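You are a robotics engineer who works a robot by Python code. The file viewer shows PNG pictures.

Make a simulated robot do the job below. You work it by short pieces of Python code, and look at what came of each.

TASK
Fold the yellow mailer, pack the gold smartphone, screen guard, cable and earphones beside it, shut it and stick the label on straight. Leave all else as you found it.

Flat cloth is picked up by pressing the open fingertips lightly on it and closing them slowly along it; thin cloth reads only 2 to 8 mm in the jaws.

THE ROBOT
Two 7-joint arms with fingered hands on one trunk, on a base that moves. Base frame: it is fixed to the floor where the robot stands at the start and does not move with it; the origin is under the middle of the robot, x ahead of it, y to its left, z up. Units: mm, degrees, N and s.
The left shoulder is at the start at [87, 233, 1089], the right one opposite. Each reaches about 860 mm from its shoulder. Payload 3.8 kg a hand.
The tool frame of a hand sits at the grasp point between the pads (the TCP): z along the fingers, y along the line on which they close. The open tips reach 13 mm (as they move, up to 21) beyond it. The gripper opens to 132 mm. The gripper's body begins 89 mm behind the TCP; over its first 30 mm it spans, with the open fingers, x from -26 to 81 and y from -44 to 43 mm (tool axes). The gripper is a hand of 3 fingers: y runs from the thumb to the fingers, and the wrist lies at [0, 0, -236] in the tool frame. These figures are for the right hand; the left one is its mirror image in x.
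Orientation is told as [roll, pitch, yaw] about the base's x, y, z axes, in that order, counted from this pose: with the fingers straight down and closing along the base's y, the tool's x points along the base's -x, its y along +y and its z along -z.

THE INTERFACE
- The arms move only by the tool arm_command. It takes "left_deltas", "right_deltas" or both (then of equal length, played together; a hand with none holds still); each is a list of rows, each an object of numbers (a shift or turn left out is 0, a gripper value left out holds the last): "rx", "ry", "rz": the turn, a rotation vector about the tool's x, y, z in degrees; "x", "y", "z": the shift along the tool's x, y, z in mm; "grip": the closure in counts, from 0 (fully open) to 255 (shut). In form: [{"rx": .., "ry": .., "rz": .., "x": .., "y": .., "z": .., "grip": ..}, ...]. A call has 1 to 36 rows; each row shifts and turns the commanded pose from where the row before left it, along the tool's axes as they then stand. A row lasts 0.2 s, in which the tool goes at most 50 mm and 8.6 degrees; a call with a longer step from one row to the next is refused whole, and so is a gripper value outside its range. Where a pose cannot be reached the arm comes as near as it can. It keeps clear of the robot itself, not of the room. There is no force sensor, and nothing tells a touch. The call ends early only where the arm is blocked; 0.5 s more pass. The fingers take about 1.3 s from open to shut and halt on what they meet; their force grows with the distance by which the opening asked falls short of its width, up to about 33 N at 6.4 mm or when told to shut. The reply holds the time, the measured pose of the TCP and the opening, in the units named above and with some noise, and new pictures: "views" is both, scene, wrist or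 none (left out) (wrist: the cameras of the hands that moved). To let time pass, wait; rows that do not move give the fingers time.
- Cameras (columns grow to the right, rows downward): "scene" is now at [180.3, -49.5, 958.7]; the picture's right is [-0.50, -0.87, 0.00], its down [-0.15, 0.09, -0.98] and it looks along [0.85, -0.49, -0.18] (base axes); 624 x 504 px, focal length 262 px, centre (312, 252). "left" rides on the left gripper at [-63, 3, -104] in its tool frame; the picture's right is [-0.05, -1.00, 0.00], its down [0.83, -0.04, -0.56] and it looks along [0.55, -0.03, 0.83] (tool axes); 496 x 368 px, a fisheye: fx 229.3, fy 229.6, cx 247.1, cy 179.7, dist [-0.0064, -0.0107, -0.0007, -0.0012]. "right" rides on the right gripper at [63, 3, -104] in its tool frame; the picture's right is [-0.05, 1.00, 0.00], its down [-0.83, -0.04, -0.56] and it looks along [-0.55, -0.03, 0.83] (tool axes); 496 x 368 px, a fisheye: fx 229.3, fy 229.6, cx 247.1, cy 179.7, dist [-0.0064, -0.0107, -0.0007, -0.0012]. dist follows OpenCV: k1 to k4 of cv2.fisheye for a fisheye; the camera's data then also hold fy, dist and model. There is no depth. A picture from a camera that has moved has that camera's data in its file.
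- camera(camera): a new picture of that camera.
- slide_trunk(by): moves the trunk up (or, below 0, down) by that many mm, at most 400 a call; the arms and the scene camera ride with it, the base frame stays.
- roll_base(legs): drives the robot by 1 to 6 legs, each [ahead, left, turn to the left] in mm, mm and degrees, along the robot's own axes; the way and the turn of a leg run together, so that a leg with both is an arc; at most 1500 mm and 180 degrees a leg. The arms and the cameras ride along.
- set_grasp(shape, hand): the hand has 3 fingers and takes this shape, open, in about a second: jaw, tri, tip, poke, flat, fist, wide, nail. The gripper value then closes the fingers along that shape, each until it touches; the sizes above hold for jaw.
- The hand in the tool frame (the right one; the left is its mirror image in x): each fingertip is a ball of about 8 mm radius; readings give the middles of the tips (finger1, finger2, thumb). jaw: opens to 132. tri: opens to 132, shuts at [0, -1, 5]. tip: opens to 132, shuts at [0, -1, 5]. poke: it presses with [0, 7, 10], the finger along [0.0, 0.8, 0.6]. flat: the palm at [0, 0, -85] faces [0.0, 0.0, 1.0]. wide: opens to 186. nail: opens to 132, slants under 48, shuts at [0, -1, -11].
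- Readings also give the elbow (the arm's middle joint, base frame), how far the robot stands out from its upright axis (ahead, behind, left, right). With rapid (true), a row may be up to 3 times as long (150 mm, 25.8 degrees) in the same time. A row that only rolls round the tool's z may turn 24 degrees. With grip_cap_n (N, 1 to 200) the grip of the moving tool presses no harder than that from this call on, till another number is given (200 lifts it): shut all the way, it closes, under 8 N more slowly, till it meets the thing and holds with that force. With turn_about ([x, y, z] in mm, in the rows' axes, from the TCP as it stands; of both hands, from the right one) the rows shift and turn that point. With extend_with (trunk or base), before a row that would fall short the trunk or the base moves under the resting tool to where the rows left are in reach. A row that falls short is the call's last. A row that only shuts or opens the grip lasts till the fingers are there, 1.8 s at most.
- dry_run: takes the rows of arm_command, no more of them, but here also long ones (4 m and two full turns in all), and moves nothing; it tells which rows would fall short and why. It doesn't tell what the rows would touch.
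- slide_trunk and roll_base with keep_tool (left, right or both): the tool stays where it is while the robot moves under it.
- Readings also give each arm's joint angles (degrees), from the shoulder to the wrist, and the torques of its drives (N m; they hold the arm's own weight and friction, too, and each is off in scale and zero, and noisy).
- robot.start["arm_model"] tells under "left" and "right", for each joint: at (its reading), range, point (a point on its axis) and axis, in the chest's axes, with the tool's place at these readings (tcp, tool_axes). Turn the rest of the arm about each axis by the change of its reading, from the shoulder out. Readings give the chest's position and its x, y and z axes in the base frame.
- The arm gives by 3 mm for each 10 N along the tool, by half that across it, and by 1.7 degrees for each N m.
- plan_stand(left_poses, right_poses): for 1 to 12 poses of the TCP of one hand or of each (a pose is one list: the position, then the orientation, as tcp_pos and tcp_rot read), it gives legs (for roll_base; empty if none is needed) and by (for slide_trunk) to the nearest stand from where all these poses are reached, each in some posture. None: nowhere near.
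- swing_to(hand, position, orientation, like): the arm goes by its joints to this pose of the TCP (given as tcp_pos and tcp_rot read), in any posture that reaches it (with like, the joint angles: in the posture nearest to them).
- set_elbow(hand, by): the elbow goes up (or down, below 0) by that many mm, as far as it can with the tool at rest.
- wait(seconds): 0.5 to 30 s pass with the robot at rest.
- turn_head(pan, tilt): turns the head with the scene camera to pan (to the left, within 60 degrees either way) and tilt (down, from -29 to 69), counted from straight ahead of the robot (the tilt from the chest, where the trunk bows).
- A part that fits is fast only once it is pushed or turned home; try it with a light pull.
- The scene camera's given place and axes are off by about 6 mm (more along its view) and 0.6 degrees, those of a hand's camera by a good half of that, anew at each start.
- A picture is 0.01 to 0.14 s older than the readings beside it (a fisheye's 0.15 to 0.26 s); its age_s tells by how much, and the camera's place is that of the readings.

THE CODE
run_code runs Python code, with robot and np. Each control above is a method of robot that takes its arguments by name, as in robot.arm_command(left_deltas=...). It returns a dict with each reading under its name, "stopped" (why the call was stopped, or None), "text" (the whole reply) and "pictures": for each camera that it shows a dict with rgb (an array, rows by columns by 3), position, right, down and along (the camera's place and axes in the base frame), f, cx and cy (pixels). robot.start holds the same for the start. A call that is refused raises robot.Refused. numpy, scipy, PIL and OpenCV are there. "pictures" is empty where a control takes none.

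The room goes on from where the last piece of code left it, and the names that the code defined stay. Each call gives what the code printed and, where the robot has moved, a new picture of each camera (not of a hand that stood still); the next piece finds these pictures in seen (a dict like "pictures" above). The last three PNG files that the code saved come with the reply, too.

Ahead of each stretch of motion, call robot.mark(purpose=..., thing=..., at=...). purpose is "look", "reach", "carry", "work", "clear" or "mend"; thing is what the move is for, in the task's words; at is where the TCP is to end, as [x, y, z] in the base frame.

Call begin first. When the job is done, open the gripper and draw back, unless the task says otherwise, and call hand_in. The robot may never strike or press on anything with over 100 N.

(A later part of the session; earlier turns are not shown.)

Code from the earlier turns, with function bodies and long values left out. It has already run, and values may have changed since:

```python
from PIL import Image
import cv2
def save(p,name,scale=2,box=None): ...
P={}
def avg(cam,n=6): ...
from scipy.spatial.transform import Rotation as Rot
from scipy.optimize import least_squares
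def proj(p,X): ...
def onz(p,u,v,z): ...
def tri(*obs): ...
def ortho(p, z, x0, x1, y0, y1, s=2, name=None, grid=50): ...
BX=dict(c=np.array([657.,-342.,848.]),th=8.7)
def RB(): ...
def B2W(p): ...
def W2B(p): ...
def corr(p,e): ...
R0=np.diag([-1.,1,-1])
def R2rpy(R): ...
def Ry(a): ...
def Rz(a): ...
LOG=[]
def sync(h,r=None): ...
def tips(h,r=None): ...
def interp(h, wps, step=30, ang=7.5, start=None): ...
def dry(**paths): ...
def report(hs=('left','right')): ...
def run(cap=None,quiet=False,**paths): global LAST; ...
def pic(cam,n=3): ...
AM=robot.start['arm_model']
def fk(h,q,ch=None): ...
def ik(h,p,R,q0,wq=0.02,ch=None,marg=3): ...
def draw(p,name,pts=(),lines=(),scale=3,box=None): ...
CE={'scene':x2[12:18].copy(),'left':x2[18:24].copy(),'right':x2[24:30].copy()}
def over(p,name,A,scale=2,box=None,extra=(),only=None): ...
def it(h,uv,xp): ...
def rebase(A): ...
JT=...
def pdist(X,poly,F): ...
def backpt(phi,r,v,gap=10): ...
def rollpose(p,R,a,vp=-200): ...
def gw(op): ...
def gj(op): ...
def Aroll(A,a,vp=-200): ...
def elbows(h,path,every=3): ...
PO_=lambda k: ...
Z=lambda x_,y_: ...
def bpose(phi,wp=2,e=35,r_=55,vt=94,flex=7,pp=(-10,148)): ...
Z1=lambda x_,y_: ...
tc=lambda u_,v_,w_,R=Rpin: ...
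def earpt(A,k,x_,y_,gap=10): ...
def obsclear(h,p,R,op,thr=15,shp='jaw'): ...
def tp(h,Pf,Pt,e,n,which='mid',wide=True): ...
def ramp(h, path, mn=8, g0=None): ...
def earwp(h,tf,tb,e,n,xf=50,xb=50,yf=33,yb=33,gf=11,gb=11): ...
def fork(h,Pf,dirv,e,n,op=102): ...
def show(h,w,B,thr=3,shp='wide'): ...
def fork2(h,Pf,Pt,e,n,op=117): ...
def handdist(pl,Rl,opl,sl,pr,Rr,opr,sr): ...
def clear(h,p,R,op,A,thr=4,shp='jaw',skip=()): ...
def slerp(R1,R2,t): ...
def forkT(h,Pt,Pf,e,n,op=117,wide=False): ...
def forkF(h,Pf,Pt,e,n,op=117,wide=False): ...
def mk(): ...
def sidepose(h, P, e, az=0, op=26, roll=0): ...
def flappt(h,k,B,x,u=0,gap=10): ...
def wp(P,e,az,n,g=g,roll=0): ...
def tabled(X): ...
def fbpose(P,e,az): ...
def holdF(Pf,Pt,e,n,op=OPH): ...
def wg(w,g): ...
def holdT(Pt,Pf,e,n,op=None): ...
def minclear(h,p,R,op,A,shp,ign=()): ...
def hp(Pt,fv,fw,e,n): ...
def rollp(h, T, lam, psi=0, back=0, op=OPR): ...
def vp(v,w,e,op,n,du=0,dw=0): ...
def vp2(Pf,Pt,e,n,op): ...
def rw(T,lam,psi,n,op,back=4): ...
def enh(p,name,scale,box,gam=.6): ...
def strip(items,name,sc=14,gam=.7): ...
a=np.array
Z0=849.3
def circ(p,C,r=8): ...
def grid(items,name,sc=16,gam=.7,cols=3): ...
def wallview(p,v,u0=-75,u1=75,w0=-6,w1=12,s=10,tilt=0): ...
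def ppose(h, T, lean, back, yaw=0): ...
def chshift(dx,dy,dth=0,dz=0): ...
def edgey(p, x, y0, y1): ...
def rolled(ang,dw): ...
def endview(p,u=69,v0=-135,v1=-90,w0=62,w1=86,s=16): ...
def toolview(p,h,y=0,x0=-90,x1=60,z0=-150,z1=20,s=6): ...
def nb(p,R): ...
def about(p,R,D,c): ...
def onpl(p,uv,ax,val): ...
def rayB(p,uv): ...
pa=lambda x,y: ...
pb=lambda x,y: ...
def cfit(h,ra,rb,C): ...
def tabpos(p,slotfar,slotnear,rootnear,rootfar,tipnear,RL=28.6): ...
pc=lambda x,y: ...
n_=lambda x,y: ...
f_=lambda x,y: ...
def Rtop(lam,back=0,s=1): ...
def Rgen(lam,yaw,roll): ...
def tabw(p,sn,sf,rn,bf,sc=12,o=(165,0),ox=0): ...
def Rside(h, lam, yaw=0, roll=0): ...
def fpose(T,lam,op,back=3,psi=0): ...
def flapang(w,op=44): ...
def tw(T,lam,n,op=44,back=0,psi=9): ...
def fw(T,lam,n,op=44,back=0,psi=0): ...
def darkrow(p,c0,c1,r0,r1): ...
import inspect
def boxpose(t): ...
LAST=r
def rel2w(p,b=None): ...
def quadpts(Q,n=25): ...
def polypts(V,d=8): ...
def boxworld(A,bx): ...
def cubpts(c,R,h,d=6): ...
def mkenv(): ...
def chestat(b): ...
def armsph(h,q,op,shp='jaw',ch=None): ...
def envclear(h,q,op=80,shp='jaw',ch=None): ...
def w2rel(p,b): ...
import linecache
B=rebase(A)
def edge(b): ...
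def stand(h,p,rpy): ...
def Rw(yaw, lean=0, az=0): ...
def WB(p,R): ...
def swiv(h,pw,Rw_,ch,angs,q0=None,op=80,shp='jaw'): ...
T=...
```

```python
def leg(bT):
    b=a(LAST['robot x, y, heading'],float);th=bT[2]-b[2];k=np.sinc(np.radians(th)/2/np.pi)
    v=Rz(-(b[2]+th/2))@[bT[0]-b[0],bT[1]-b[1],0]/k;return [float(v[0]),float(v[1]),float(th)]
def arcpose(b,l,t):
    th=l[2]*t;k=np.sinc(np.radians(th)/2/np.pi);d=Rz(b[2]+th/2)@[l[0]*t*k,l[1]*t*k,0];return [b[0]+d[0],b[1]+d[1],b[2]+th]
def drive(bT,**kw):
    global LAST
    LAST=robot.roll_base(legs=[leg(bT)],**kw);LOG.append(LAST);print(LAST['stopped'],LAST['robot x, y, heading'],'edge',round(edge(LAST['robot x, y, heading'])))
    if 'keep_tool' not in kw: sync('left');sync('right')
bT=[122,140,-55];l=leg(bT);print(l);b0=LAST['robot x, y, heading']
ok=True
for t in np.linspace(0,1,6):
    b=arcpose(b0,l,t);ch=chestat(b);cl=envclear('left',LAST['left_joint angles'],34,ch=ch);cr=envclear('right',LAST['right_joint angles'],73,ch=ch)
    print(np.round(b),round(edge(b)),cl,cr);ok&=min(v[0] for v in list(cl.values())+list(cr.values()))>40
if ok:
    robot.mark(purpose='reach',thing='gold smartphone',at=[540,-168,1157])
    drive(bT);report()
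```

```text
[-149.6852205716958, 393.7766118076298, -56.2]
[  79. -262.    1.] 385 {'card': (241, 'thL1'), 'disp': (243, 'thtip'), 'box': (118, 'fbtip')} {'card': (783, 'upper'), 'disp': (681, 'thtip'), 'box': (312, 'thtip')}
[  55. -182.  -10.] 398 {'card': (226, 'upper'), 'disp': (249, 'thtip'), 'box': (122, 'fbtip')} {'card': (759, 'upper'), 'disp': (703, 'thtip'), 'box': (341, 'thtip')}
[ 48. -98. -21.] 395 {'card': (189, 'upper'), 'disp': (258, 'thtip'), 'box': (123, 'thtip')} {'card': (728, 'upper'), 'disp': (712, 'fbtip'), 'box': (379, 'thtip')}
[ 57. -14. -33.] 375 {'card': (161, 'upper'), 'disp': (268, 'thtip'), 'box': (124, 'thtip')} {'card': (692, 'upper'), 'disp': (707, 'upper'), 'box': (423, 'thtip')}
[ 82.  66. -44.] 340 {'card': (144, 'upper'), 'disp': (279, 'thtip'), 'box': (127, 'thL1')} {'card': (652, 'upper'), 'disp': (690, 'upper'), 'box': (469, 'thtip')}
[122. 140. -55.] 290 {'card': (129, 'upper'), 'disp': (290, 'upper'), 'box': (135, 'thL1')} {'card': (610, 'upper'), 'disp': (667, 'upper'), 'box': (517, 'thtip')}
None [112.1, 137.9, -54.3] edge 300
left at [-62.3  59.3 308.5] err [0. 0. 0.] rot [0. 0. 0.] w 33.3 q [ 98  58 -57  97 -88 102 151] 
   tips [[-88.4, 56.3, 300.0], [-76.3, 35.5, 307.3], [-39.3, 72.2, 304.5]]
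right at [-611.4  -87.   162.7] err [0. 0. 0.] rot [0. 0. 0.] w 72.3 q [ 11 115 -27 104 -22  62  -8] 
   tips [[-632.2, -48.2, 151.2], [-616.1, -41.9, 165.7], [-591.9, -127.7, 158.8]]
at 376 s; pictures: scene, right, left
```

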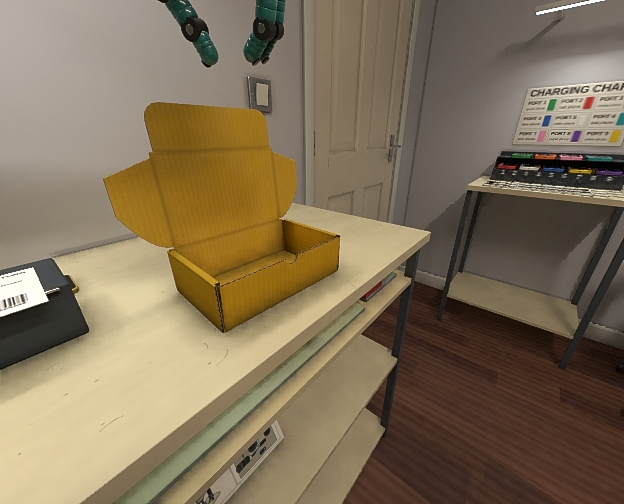

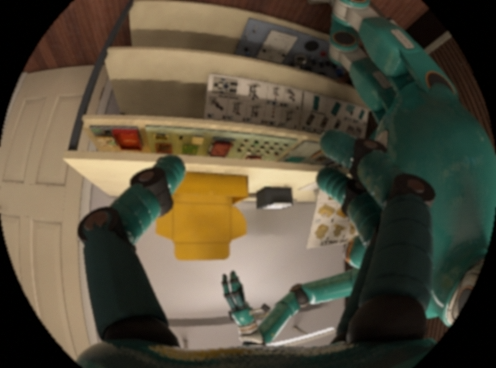

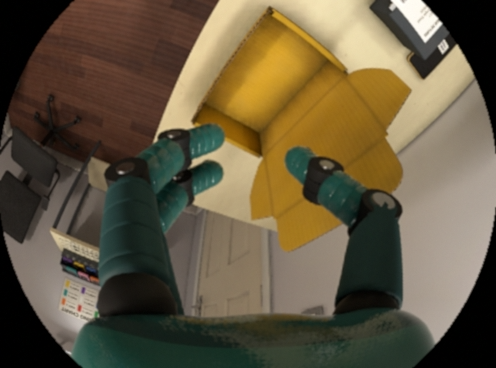

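```python
LAST=robot.turn_head(pan=42,tilt=22)
ps=pic('scene',6);P['e2s']=ps;over(ps,'s.png',B,2)
pl=pic('left',6);P['e2l']=pl;over(pl,'l.png',B,2.5)
print(LAST['text'])
```

```text
t: 377.2
left_tcp_pos: [532.6, -166.1, 1156.9]
left_tcp_rot: [0.1, 14.7, 125.6]
left_width: 33.3
left_shape: wide
left_fingertips: [[-12.5, 23.9, 5.5], [12.6, 24.2, 4.6], [-0.3, -26.4, 4.0]]
left_joint angles: [98.2, 57.5, -56.6, 96.9, -88.1, 102.2, 151.1]
left_joint torques: [14.88, 5.06, 6.43, -0.59, -0.22, 0.02, -0.03]
left_elbow: [609.6, 140.9, 1280.8]
right_tcp_pos: [-2.2, -356.5, 1011.6]
right_tcp_rot: [0.2, -41.6, 27.2]
right_width: 72.3
right_shape: jaw
right_fingertips: [[10.9, 43.8, 5.9], [-11.6, 43.5, 6.5], [0.7, -45.1, 4.4]]
right_joint angles: [11.4, 114.8, -27.2, 104.1, -22.1, 62.2, -8.1]
right_joint torques: [6.0, 12.88, 5.8, -2.6, 0.55, 0.1, 0.07]
right_elbow: [-301.6, -207.4, 1306.4]
trunk travel left (down, up): [-484.0, -2.0]
robot x, y, heading: [112.3, 138.2, -54.4]
stands out: [516.0, 280.0, 473.0, 617.0]
chest position: [102.5, 154.6, 1186.6]
chest axes: [[0.5808, -0.8069, -0.1078], [0.8116, 0.5842, 0.0], [0.063, -0.0875, 0.9942]]
head pan, tilt: [42.0, 22.0]
at 377 s; pictures: scene, s.png, l.png
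```

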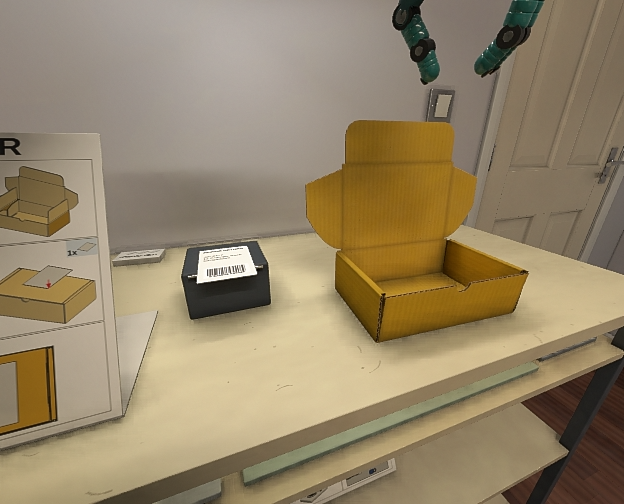

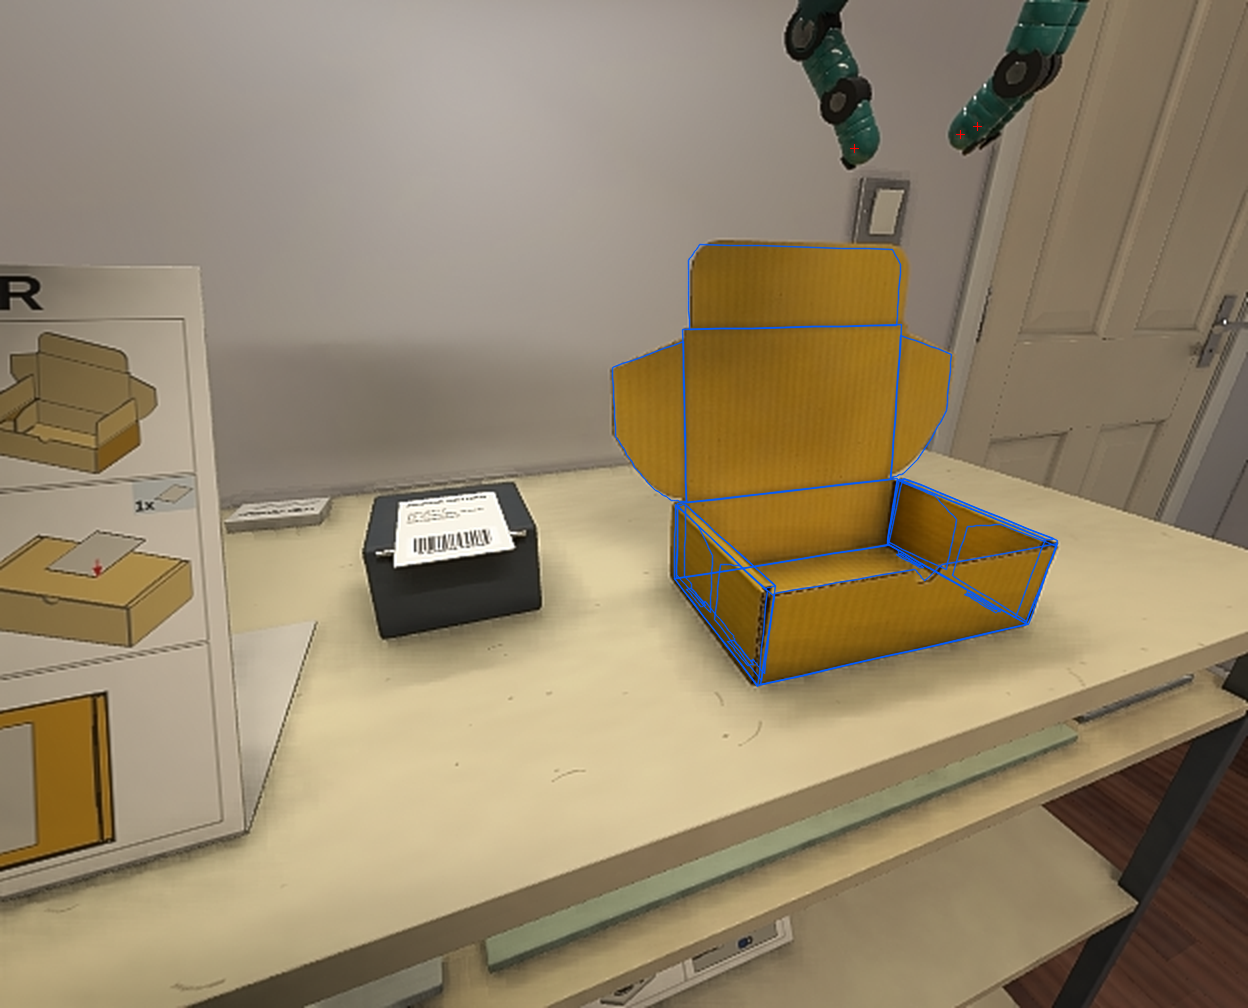

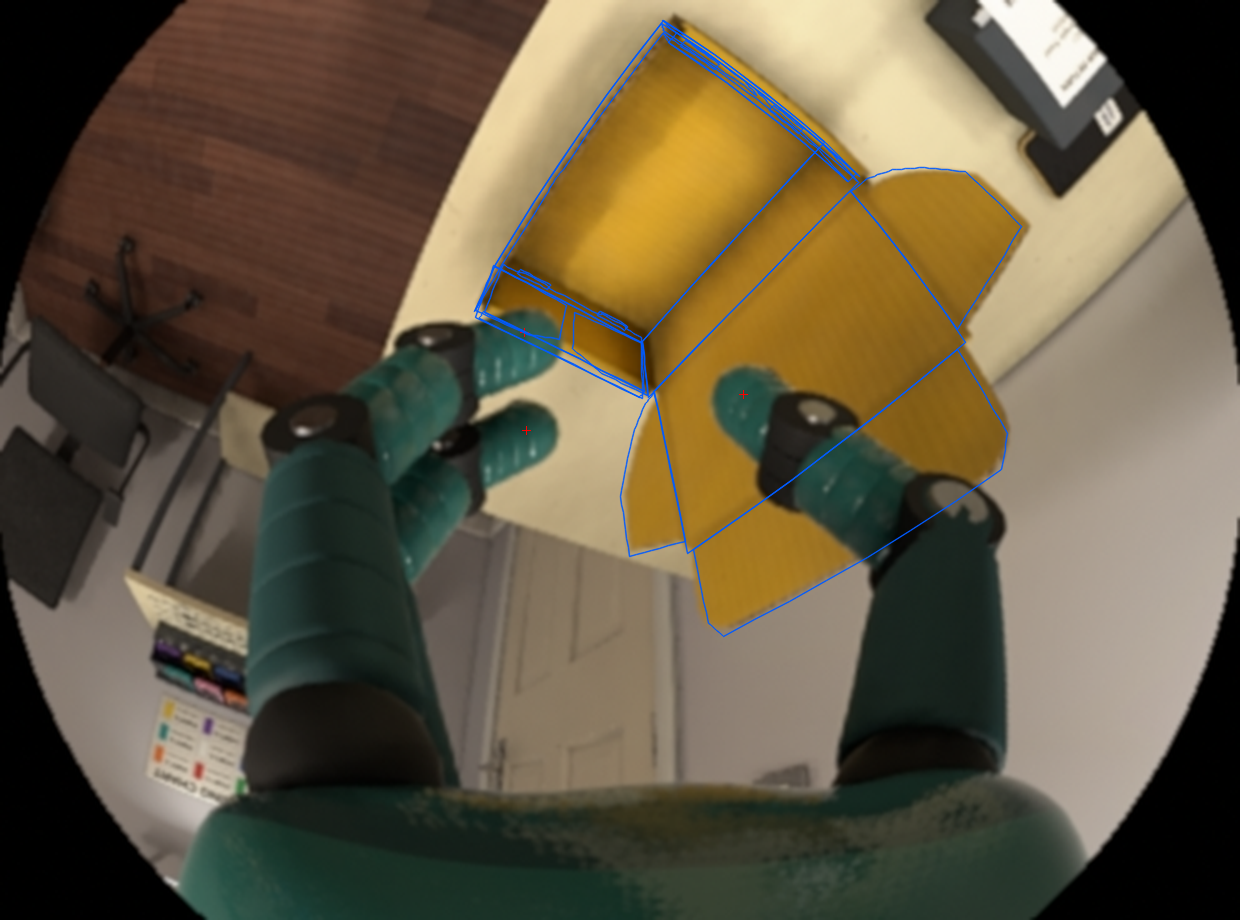

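```python
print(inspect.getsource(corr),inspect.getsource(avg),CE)
enh(P['e2s'],'a.png',5,(295,110,540,350),0.9)
enh(P['e1s'],'b.png',5,(240,90,490,360),0.9)
enh(P['e2l'],'c.png',5,(180,0,430,265),0.9)
```

```text
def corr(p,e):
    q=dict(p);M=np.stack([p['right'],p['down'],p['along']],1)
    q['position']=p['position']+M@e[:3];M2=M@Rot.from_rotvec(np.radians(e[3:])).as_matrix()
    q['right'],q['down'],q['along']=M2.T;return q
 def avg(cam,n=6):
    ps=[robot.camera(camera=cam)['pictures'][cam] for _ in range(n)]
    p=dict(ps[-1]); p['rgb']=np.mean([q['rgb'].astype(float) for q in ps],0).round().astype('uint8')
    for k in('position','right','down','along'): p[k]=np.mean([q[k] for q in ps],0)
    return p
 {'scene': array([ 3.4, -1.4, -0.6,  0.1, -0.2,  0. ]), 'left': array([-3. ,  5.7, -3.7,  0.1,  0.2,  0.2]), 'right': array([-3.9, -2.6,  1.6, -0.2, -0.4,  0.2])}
at 377 s; pictures: a.png, b.png, c.png
```

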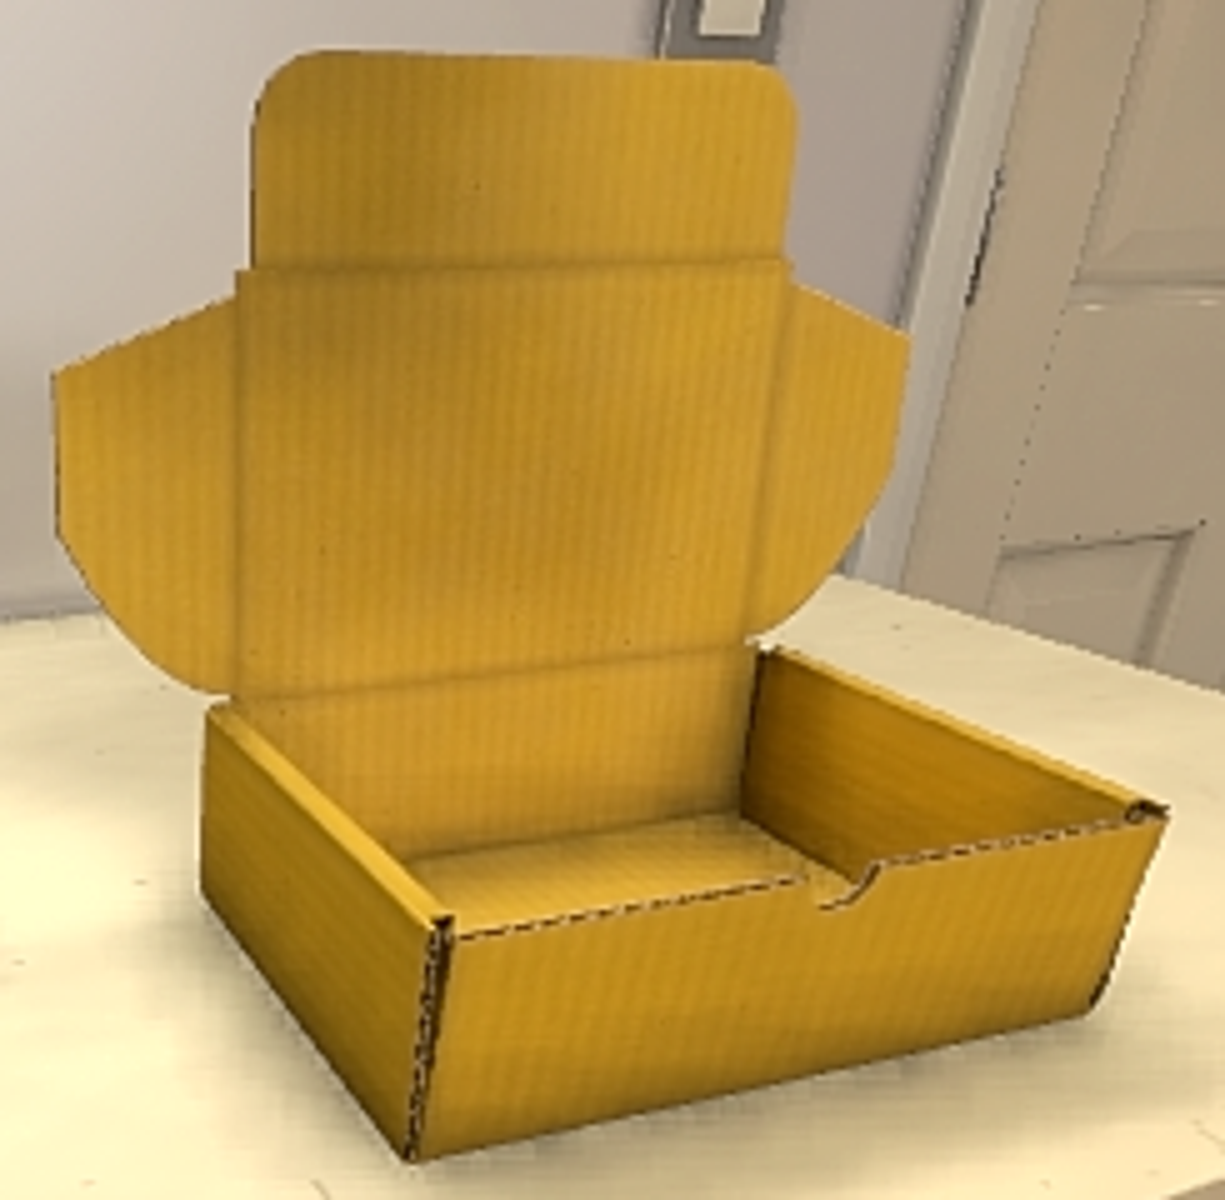

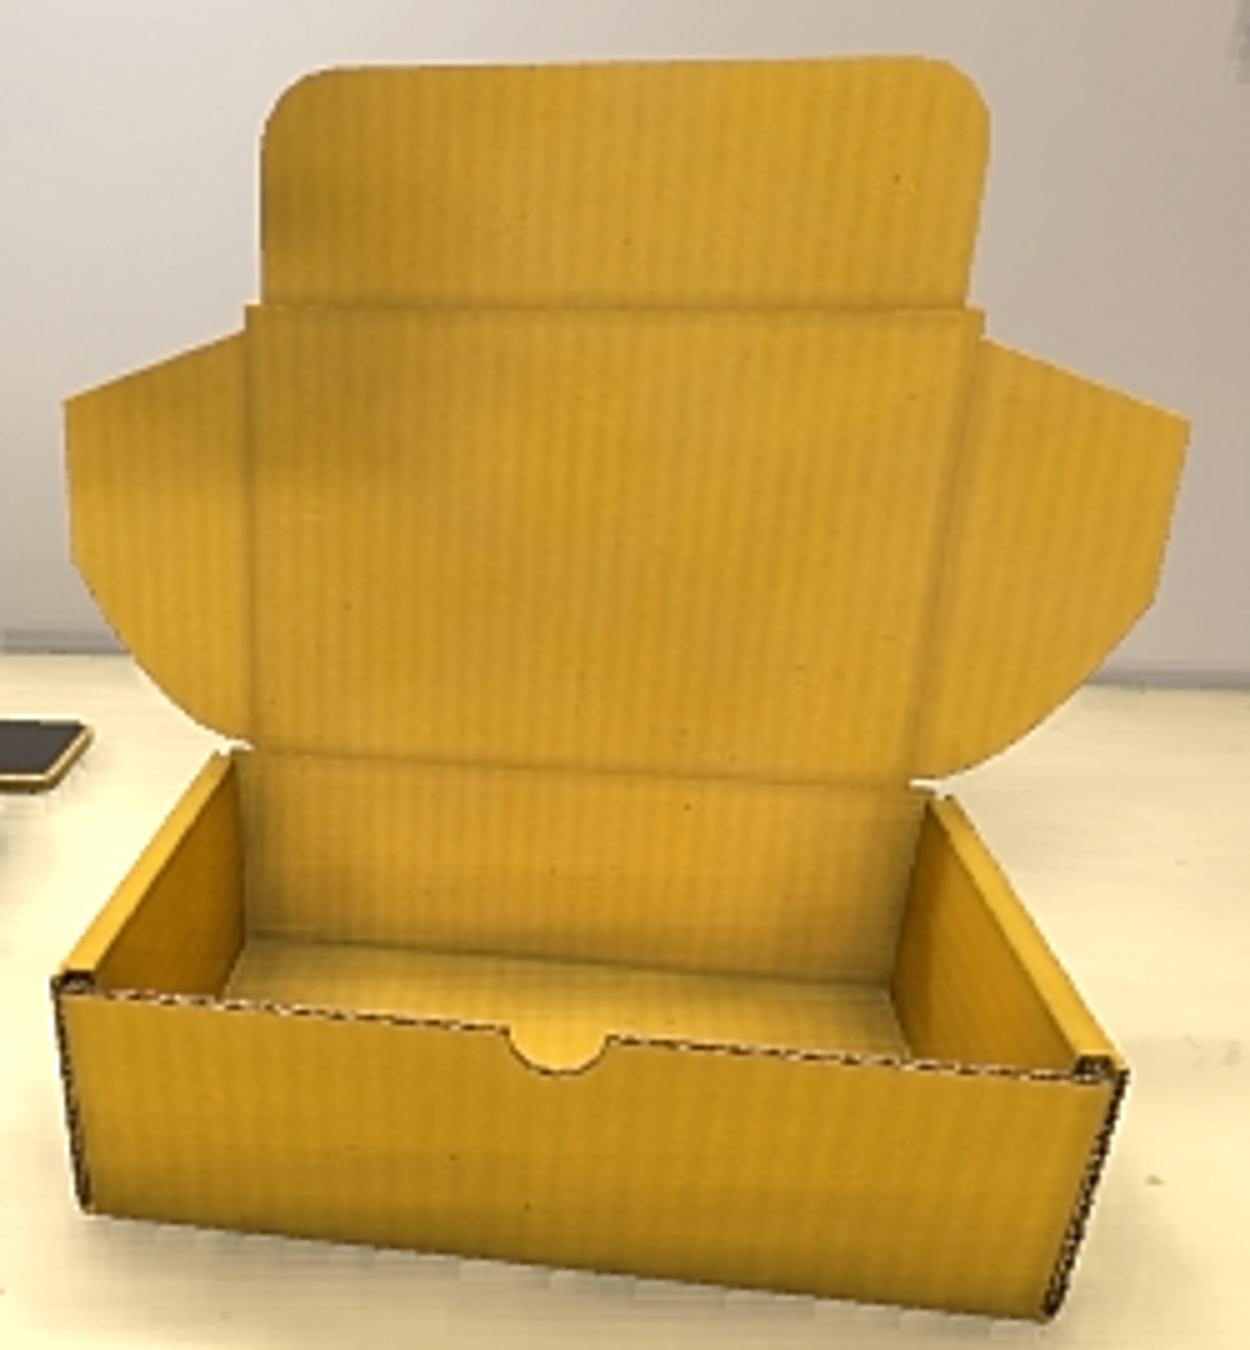

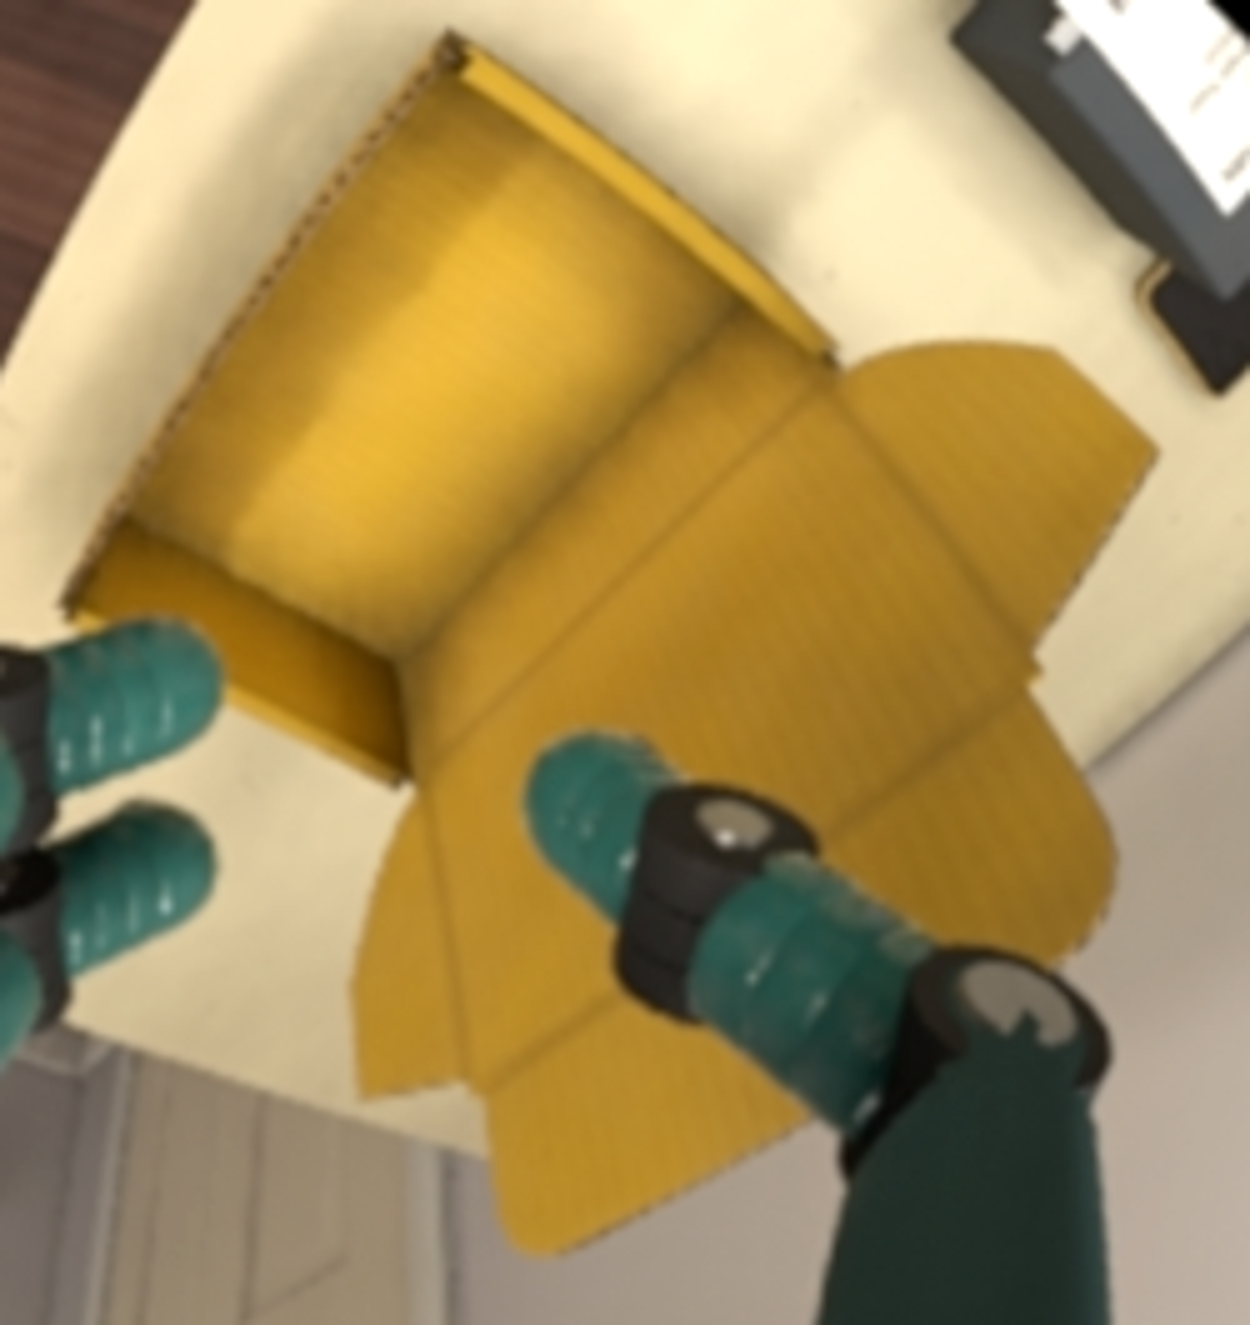

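```python
def px(b0,s): return lambda X,Y:(b0[0]+(X+.5)/s-.5,b0[1]+(Y+.5)/s-.5)
A2=px((295,110),5);A1=px((240,90),5);L2=px((180,0),5);L1=px((0,0),2.5);S2=px((0,0),2)
PT={'fLt':dict(e2s=A2(53,372),e1s=A1(63,402),e2l=L2(1158,453),e1l=L1(698,399)),
'fLl':dict(e2s=A2(57,533),e1s=A1(72,562),e2l=L2(1055,348),e1l=L1(692,332)),
'lidL':dict(e2s=A2(236,270),e1s=A1(245,305),e2l=L2(1043,672),e1l=L1(581,440)),
'fRt':dict(e2s=A2(909,336),e1s=A1(1190,423),e2l=L2(361,1100),e1l=L1(182,411)),
'lidR':dict(e2s=A2(793,260),e1s=A1(984,311),e1l=L1(225,444)),
'FL':dict(e2s=A2(432,918),e1s=A1(52,976),e2l=L2(448,32),e1l=L1(608,26)),
'FR':dict(e2s=A2(1168,807),e1s=A1(1130,1070),e2l=L2(60,607),e1l=L1(233,103)),
'BRf':dict(e2s=A2(742,815),e1s=A1(888,988),e2l=L2(397,660),e1l=L1(330,235)),
'BLf':dict(e1s=A1(246,938),e2l=L2(740,305),e1l=L1(590,218)),
'disp':dict(e2s=S2(541,608),e1s=S2(437,552),e2l=L2(950,38),e1l=L1(771,200)),
'FLb':dict(e2s=A2(403,1160),e1s=A1(80,1208)),'FRb':dict(e2s=A2(1100,1008),e1s=A1(1055,1322)),
'cardb':dict(e2s=S2(247,832),e1s=S2(113,640),e1l=L1(997,56)),'cardk':dict(e2s=S2(316,622),e1s=S2(293,525),e1l=L1(954,259)),'cardt':dict(e2s=S2(200,267),e1s=S2(169,247),e1l=L1(1139,441))}
names=list(PT);X0=np.array([tri(*[(P[k],*uv) for k,uv in PT[n].items()])[0] for n in names])
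tp=[B2W(t) for t in tips('left')];tpx=[L2(168,672),L2(160,860),L2(585,795)]
def f(x):
    el,es=x[:6],x[6:12];X=x[12:].reshape(-1,3);Q={k:corr(P[k],el if k[-1]=='l' else es) for k in('e1s','e2s','e1l','e2l')}
    r=[proj(Q[k],X[i])-uv for i,n in enumerate(names) for k,uv in PT[n].items()]
    r+=[0.5*(proj(Q['e2l'],t)-uv) for t,uv in zip(tp,tpx)]
    r+=[[0.5*(X[names.index(n)][2]-Z0-o) for n,o in(('disp',0),('FLb',.5),('FRb',.5),('cardb',0),('BRf',2.3),('BLf',2.3))]]
    te=el+CE['left']
    return np.concatenate(r+[te[:3]/3*.6,te[3:]/.35*.6,es[:3]/2*.6,es[3:]/.2*.6])
s=least_squares(f,np.r_[np.zeros(12),X0.ravel()],loss='soft_l1')
np.set_printoptions(precision=2,suppress=True)
print('left',s.x[:6],'total',s.x[:6]+CE['left'],'scene',s.x[6:12],'rms',np.sqrt(np.mean(s.fun**2)),np.abs(s.fun).max())
XS=s.x[12:].reshape(-1,3)
for n,X in zip(names,XS): print(n,X.round(1),W2B(X).round(1))
np.set_printoptions(precision=1,suppress=True)
```

```text
left [-0.64 -1.4   1.03  0.13 -0.09  0.23] total [-3.69  4.33 -2.67  0.2   0.1   0.47] scene [-3.46  0.35 -2.98 -0.05 -0.15  0.4 ] rms 0.7936416788432014 4.047286645457405
fLt [ 678.1  -44.8 1031.9] [ 92.7 169.3 182.6]
fLl [672.  -44.2 982.2] [ 86.7 170.4 132.9]
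lidL [ 682.6 -103.9 1060.4] [ 92.4 110.  211.1]
fRt [ 702.9 -375.  1029.4] [  90.2 -161.8  180.1]
lidR [ 700.7 -316.3 1058.7] [  92.9 -103.1  209.4]
FL [ 513.6 -103.2  924.6] [-76.  124.7  75.3]
FR [ 536.4 -339.1  918.2] [ -72.8 -112.3   68.9]
BRf [ 675.5 -318.   851.7] [  67.6 -102.7    2.4]
BLf [ 664.2 -107.6  851.7] [ 73.7 107.8   2.4]
disp [639.2  24.2 850.7] [ 59.7 241.3   1.4]
FLb [ 519.3 -102.8  850.8] [-70.3 124.6   1.5]
FRb [ 535.  -337.6  850.2] [ -74.  -110.7    0.9]
cardb [476.4 171.5 852.6] [-90.3 401.5   3.3]
cardk [657.2 195.8 852.2] [ 91.8 410.8   2.9]
cardt [ 616.   187.2 1100.6] [ 50.  405.7 251.3]
at 377 s; pictures: none, as the robot has not moved
```

```python
dl=s.x[:6].copy();CE['left']=CE['left']+dl
for k in('e1l','e2l'): P[k]=corr(P[k],dl)
B=rebase(dict(B,v=2.5,u=-0.5,th=0.3));B.update(b=87,lid=-6,oL=88);BOX=dict(c=BX['c'].copy(),th=BX['th']);mkenv()
print('phone',onz(P['e2l'],*L2(1140,292),Z0+5),onz(P['e2l'],*L2(1220,390),Z0+8),onz(P['e1l'],*L1(741,342),Z0+5),onz(P['e1l'],*L1(888,394),Z0+8),onz(P['e1s'],*A1(92,727),Z0+8),onz(P['e1s'],*A1(42,782),Z0+8))
def sim(h,path,op=80,shp='jaw',every=1,sw=None):
    q=np.array(LAST[h+'_joint angles'])
    for i,(p_,R_,g_) in enumerate(path):
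        q,e=ik(h,p_,R_,q)
        if i%every==0 or i==len(path)-1: print(i,B2W(p_).round().astype(int),q.round().astype(int),round(e,1),'el',B2W(fk(h,q)[2][3]).round().astype(int),envclear(h,q,op,shp))
def wp(p,R,g=None,n=None):
    return (W2B(p),RB().T@R,g)+((n,) if n else ())
PL=interp('left',[wp([700,30,1150],Rw(55,5),gw(178)),wp([797,108,985],Rw(7),gw(178))],step=35,ang=8)
dry(left=PL);sim('left',PL,178,'wide')
```

```text
phone [771.5  29.9 854.3] [836.1  41.6 857.3] [772.1  25.4 854.3] [815.1 188.5 857.3] [837.9  30.4 857.3] [767.6  22.7 857.3]
every row is in reach
left fingertips at the last pose, as now bent (base frame): [[808.0, 132.0, 988.0], [784.0, 130.0, 988.0], [802.0, 81.0, 989.0]]
0 [ 549 -147 1157] [ 96  61 -55  98 -86 103 142] 0.0 el [ 618  159 1280] {'card': (125, 'upper'), 'disp': (262, 'thtip'), 'box': (74, 'thtip')}
1 [ 566 -128 1156] [ 95  65 -54  99 -85 103 132] 0.0 el [ 624  179 1278] {'card': (121, 'upper'), 'disp': (260, 'thtip'), 'box': (63, 'thtip')}
2 [ 583 -108 1155] [ 93  68 -53  99 -83 104 122] 0.0 el [ 629  198 1276] {'card': (118, 'upper'), 'disp': (259, 'thtip'), 'box': (58, 'thtip')}
3 [ 600  -88 1155] [ 92  71 -53  99 -82 105 112] 0.0 el [ 632  216 1275] {'card': (116, 'upper'), 'disp': (257, 'thtip'), 'box': (60, 'thtip')}
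4 [ 616  -69 1154] [ 90  74 -52  99 -81 106 102] 0.0 el [ 634  233 1274] {'card': (114, 'upper'), 'disp': (251, 'fctip'), 'box': (67, 'thtip')}
5 [ 633  -49 1153] [ 89  77 -51  98 -81 107  91] 0.0 el [ 635  249 1274] {'card': (113, 'upper'), 'disp': (235, 'fctip'), 'box': (77, 'thtip')}
6 [ 650  -29 1152] [ 88  79 -51  97 -80 107  81] 0.0 el [ 635  264 1274] {'card': (113, 'upper'), 'disp': (224, 'fctip'), 'box': (88, 'thtip')}
7 [ 667   -9 1152] [ 86  82 -51  97 -80 108  70] 0.0 el [ 634  278 1274] {'card': (113, 'upper'), 'disp': (219, 'fctip'), 'box': (100, 'thtip')}
8 [ 683   10 1151] [ 85  84 -51  95 -81 109  60] 0.0 el [ 633  291 1275] {'card': (113, 'upper'), 'disp': (217, 'fctip'), 'box': (112, 'thtip')}
9 [ 700   30 1150] [ 84  86 -51  94 -81 110  49] 0.0 el [ 631  304 1276] {'card': (98, 'fctip'), 'disp': (217, 'fbtip'), 'box': (124, 'thtip')}
10 [ 714   41 1126] [ 80  89 -51  95 -81 106  39] 0.0 el [ 630  319 1270] {'card': (78, 'fctip'), 'disp': (195, 'fbtip'), 'box': (121, 'thtip')}
11 [ 728   52 1103] [ 76  91 -52  94 -81 102  29] 0.0 el [ 629  331 1265] {'card': (71, 'fbtip'), 'disp': (174, 'fbtip'), 'box': (123, 'thL0')}
12 [ 742   63 1079] [ 73  92 -53  93 -81  98  19] 0.0 el [ 627  341 1261] {'card': (73, 'fbtip'), 'disp': (152, 'fbtip'), 'box': (129, 'thL0')}
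13 [ 755   75 1056] [ 69  93 -53  92 -81  95   9] 0.0 el [ 626  348 1256] {'card': (90, 'fbL0'), 'disp': (130, 'fbtip'), 'box': (127, 'thtip')}
14 [ 769   86 1032] [ 66  93 -54  89 -81  92  -1] 0.0 el [ 626  352 1250] {'card': (93, 'upper'), 'disp': (110, 'fbtip'), 'box': (128, 'thL0')}
15 [ 783   97 1009] [ 63  93 -55  87 -81  89 -12] 0.0 el [ 626  354 1244] {'card': (88, 'upper'), 'disp': (94, 'fbtip'), 'box': (132, 'thL0')}
16 [797 108 985] [ 61  92 -56  83 -81  86 -22] 0.0 el [ 628  354 1236] {'card': (82, 'upper'), 'disp': (86, 'thtip'), 'box': (141, 'thL1')}
at 377 s; pictures: scene
```

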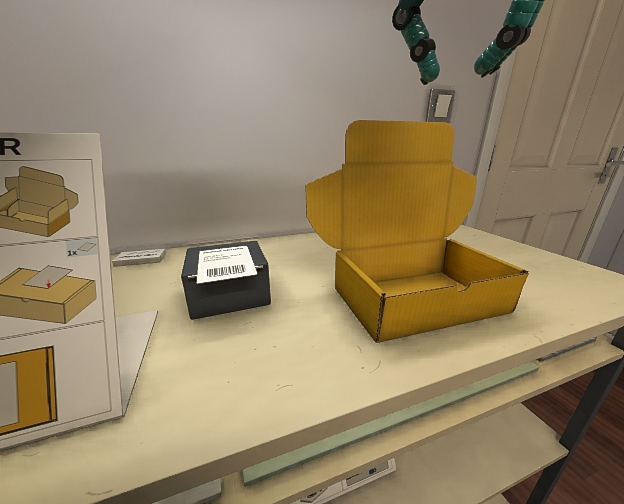

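```python
PL=interp('left',[wp([705,30,1150],Rw(62,6),gw(180)),wp([795,108,1020],Rw(8),gw(180))],step=35,ang=8.2)
robot.mark(purpose='reach',thing='gold smartphone',at=[795,108,862])
run(left=PL)
print(LAST['left_elbow'],envclear('left',LAST['left_joint angles'],180),LAST['left_fingertips'])
pl=pic('left',6);P['e3l']=pl;save(pl,'l.png',2.5)
ortho(pl,Z0+8,700,900,-30,250,4,'o.png',grid=20)
```

```text
left at [225.2 305.9 178.9] err [ 1.2 -2.3  8.2] rot [-0.8 -0.3  0.1] w 182.0 q [ 67  94 -58  83 -80  91 -21] 
   tips [[231.9, 406.6, 187.6], [207.3, 404.3, 187.2], [231.1, 207.4, 193.9]]
[624.9, 357.2, 1252.2] {'card': (92, 'upper'), 'disp': (121, 'fbtip'), 'box': (139, 'thtip')} [[-12.1, 100.0, -10.0], [12.6, 99.1, -9.8], [-0.7, -98.9, -13.6]]
at 381 s; pictures: scene, left, l.png, o.png
```

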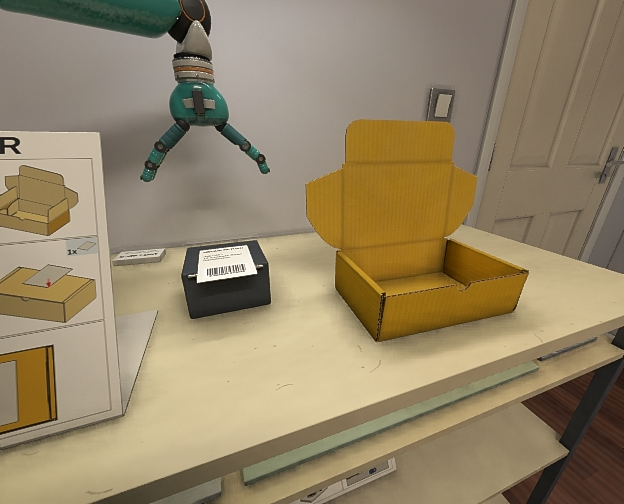

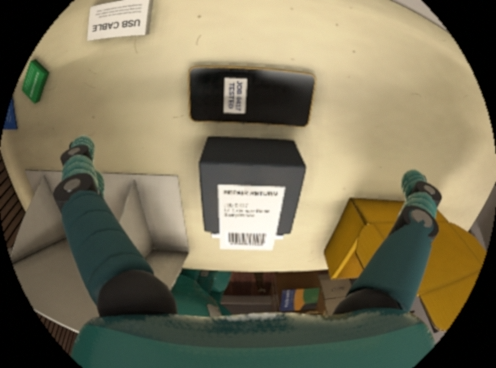

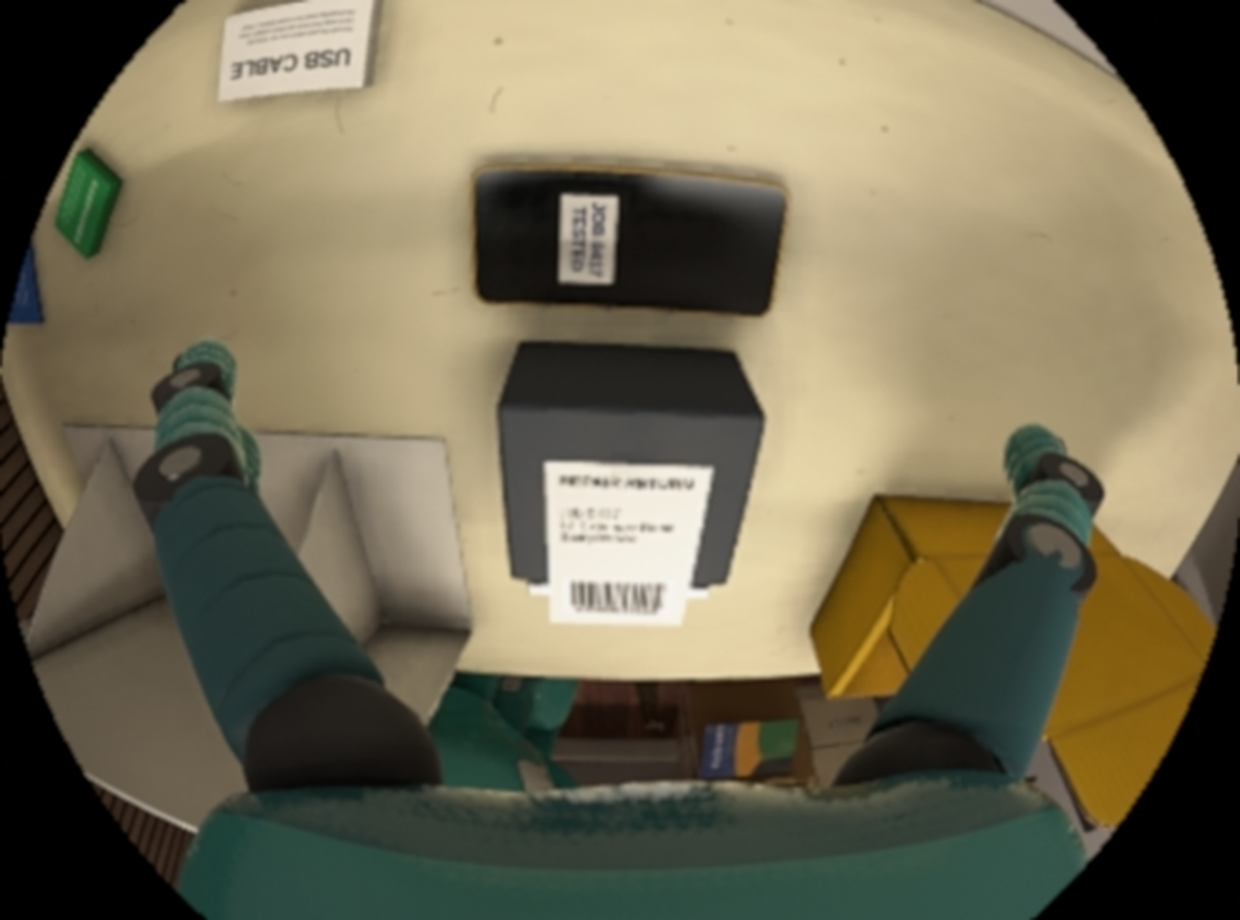

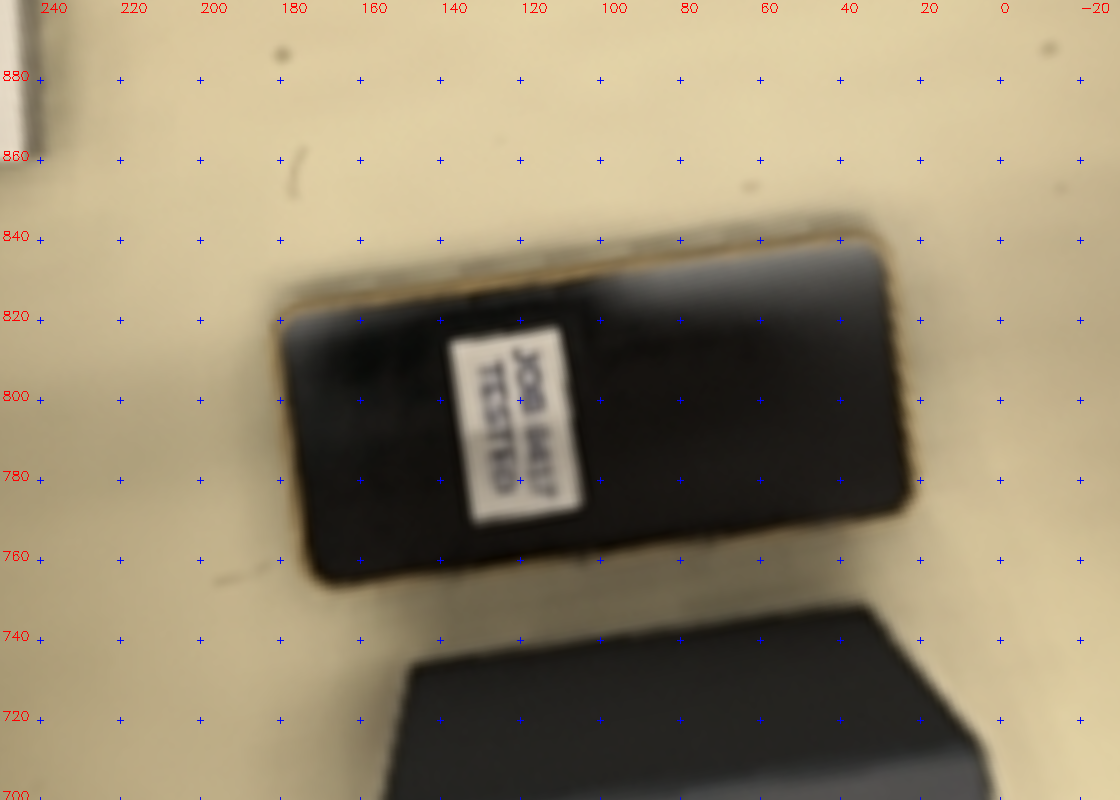

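```python
def now():
    global LAST
    r=robot.camera(camera='scene')
    if 'left_tcp_pos' in r: LAST=r
    return r
r=now();print([k for k in r if k!='pictures'][:8]);report(['left'])
for h in('left','right'):
    D=sorted([(l[h+'_width'],l[h+'_shape'],np.round(l[h+'_fingertips'],1)[:,1:].tolist()) for l in LOG if l[h+'_width']>128])
    last=0
    for d in D:
        if d[0]-last>2.5: print(h,d);last=d[0]
print(JT)
```

```text
['stopped', 'text', 'taken']
left at [225.2 305.9 178.9] err [ 1.2 -2.3  8.2] rot [-0.8 -0.3  0.1] w 182.0 q [ 67  94 -58  83 -80  91 -21] 
   tips [[231.9, 406.6, 187.6], [207.3, 404.3, 187.2], [231.1, 207.4, 193.9]]
left (131.1, 'wide', [[73.9, 6.1], [73.7, 6.0], [-74.2, 4.0]])
left (135.6, 'wide', [[75.9, 3.6], [76.9, 3.7], [-81.6, 1.5]])
left (138.3, 'wide', [[79.4, 3.3], [79.0, 2.4], [-81.7, 0.4]])
left (140.9, 'wide', [[79.5, 3.0], [78.9, 2.1], [-81.0, 1.1]])
left (143.5, 'wide', [[79.5, 3.0], [79.4, 1.6], [-80.2, 1.1]])
left (147.5, 'wide', [[80.8, 1.3], [81.2, -0.1], [-83.4, -0.8]])
left (153.1, 'wide', [[81.0, 0.8], [85.1, -3.3], [-79.5, 0.0]])
left (157.2, 'wide', [[81.5, 0.2], [89.2, -5.5], [-84.9, -2.6]])
left (166.6, 'wide', [[90.3, -5.8], [92.3, -7.0], [-90.6, -5.8]])
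left (182.0, 'wide', [[100.0, -10.0], [99.1, -9.8], [-98.9, -13.6]])
left (184.6, 'wide', [[99.8, -11.8], [100.4, -11.9], [-101.0, -15.7]])
right (131.8, 'nail', [[74.0, 4.5], [74.2, 5.0], [-75.1, 4.1]])
[[[  8.    4. ]
  [ 21.  -14. ]
  [ 37.  -44. ]]

 [[ 28.5   5. ]
  [ 42.  -13.5]
  [ 52.  -47. ]]

 [[ 44.    5. ]
  [ 54.  -15. ]
  [ 60.  -49. ]]

 [[ 74.    5. ]
  [ 72.  -17. ]
  [ 59.  -49. ]]

 [[102.  -13. ]
  [ 88.  -35. ]
  [ 65.  -61. ]]]
at 381 s; pictures: none, as the robot has not moved
```

```python
PH=a([797,101.7,0]);Rph=Rw(7.2)
PL=interp('left',[wp(PH+[0,0,Z0+32],Rph,gw(172),5),wp(PH+[0,0,Z0+5],Rph,gw(170),2)])
sim('left',PL,172,'wide');dry(left=PL)
for o in swiv('left',PH+[0,0,Z0+5],Rph,None,[0,10,20,30,45],q0=LAST['left_joint angles']): print(o)
```

```text
0 [795 107 992] [ 64  93 -59  84 -80  87 -21] 0.0 el [ 628  354 1240] {'card': (85, 'upper'), 'disp': (89, 'thtip'), 'box': (140, 'thL1')}
1 [796 105 965] [ 62  92 -60  84 -81  83 -21] 0.0 el [ 630  352 1231] {'card': (78, 'upper'), 'disp': (70, 'thtip'), 'box': (143, 'thL1')}
2 [796 104 937] [ 60  91 -61  84 -82  80 -21] 0.0 el [ 632  349 1221] {'card': (70, 'upper'), 'disp': (56, 'fbL0'), 'box': (147, 'thL1')}
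3 [797 103 909] [ 58  89 -62  83 -83  77 -21] 0.0 el [ 634  345 1210] {'card': (61, 'upper'), 'disp': (45, 'fbL1'), 'box': (151, 'thL1')}
4 [797 102 881] [ 56  87 -63  82 -84  74 -21] 0.0 el [ 635  340 1198] {'card': (50, 'upper'), 'disp': (36, 'fbL2'), 'box': (156, 'palm')}
5 [797 102 868] [ 55  86 -64  81 -85  72 -21] 0.0 el [ 636  338 1191] {'card': (45, 'upper'), 'disp': (33, 'fbL2'), 'box': (152, 'wrist')}
6 [797 102 854] [ 54  85 -64  80 -85  71 -21] 0.0 el [ 637  336 1185] {'card': (39, 'upper'), 'disp': (30, 'block'), 'box': (148, 'wrist')}
every row is in reach
left fingertips at the last pose, as now bent (base frame): [[799.0, 200.0, 872.0], [775.0, 197.0, 872.0], [811.0, 2.0, 876.0]]
(0, [37, 77, -34, 79, -98, 83, -22], 0.0, [629, 346, 1130], (-9, 'upper'))
(10, [45, 82, -50, 80, -91, 76, -21], 0.0, [634, 342, 1161], (18, 'upper'))
(20, [58, 86, -70, 80, -83, 69, -21], 0.0, [637, 332, 1194], (47, 'upper'))
(30, [75, 87, -96, 80, -74, 61, -23], 0.0, [639, 316, 1227], (75, 'upper'))
(45, [97, 82, -129, 80, -60, 51, -29], 0.0, [636, 281, 1267], (93, 'fore'))
at 381 s; pictures: scene
```

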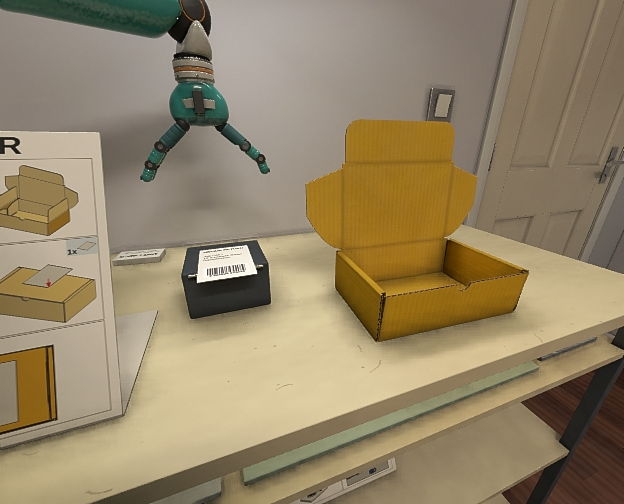

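```python
LAST=robot.set_elbow(hand='left',by=55);LOG.append(LAST);print(LAST['stopped'],LAST['left_elbow']);report(['left'])
PL=interp('left',[wp(PH+[0,0,Z0+60],Rph,gw(172),4),wp(PH+[0,0,Z0+32],Rph,gw(172),2)])
sim('left',PL,172,'wide',3)
run(left=PL)
print(LAST['left_elbow'],envclear('left',LAST['left_joint angles'],172),LAST['left_fingertips'])
pl=pic('left',6);P['e4l']=pl;draw(pl,'l.png',list(tips('left')),[],2.5)
im=ortho(pl,Z0+8,740,860,-10,220,5,None,grid=20)
for t in B2W(tips('left')): cv2.circle(im,(int((220-t[1])*5),int((860-t[0])*5)),40,(255,0,0),1)
Image.fromarray(im).save('o.png')
```

```text
None [614.5, 344.7, 1302.8]
left at [225.4 305.8 178.6] err [ 1.4 -2.4  7.9] rot [-0.8 -0.3  0.1] w 182.0 q [ 106   95 -108   83  -70   80  -24] 
   tips [[232.1, 406.4, 187.3], [207.5, 404.2, 186.9], [231.3, 207.3, 193.6]]
0 [796 106 992] [ 103   94 -110   84  -70   75  -24] 0.0 el [ 620  339 1294] {'card': (129, 'upper'), 'disp': (89, 'thtip'), 'box': (140, 'thL1')}
3 [797 102 909] [  94   89 -112   83  -69   63  -25] 0.0 el [ 631  317 1270] {'card': (109, 'upper'), 'disp': (45, 'fbL1'), 'box': (151, 'thL1')}
5 [797 102 881] [  90   87 -113   82  -68   59  -25] 0.0 el [ 635  309 1260] {'card': (100, 'fore'), 'disp': (36, 'fbL2'), 'box': (156, 'palm')}
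left at [227.7 299.4  39. ] err [ 2.2 -2.4  7. ] rot [-0.9 -0.6 -0.1] w 171.9 q [  91   88 -113   82  -68   59  -25] 
   tips [[236.2, 394.0, 46.0], [212.7, 392.5, 45.6], [230.3, 204.4, 50.6]]
[632.5, 311.9, 1267.7] {'card': (103, 'fore'), 'disp': (38, 'fbL1'), 'box': (154, 'palm')} [[-12.0, 94.1, -8.4], [11.5, 93.5, -8.2], [0.7, -95.2, -10.1]]
at 385 s; pictures: scene, left, l.png, o.png
```

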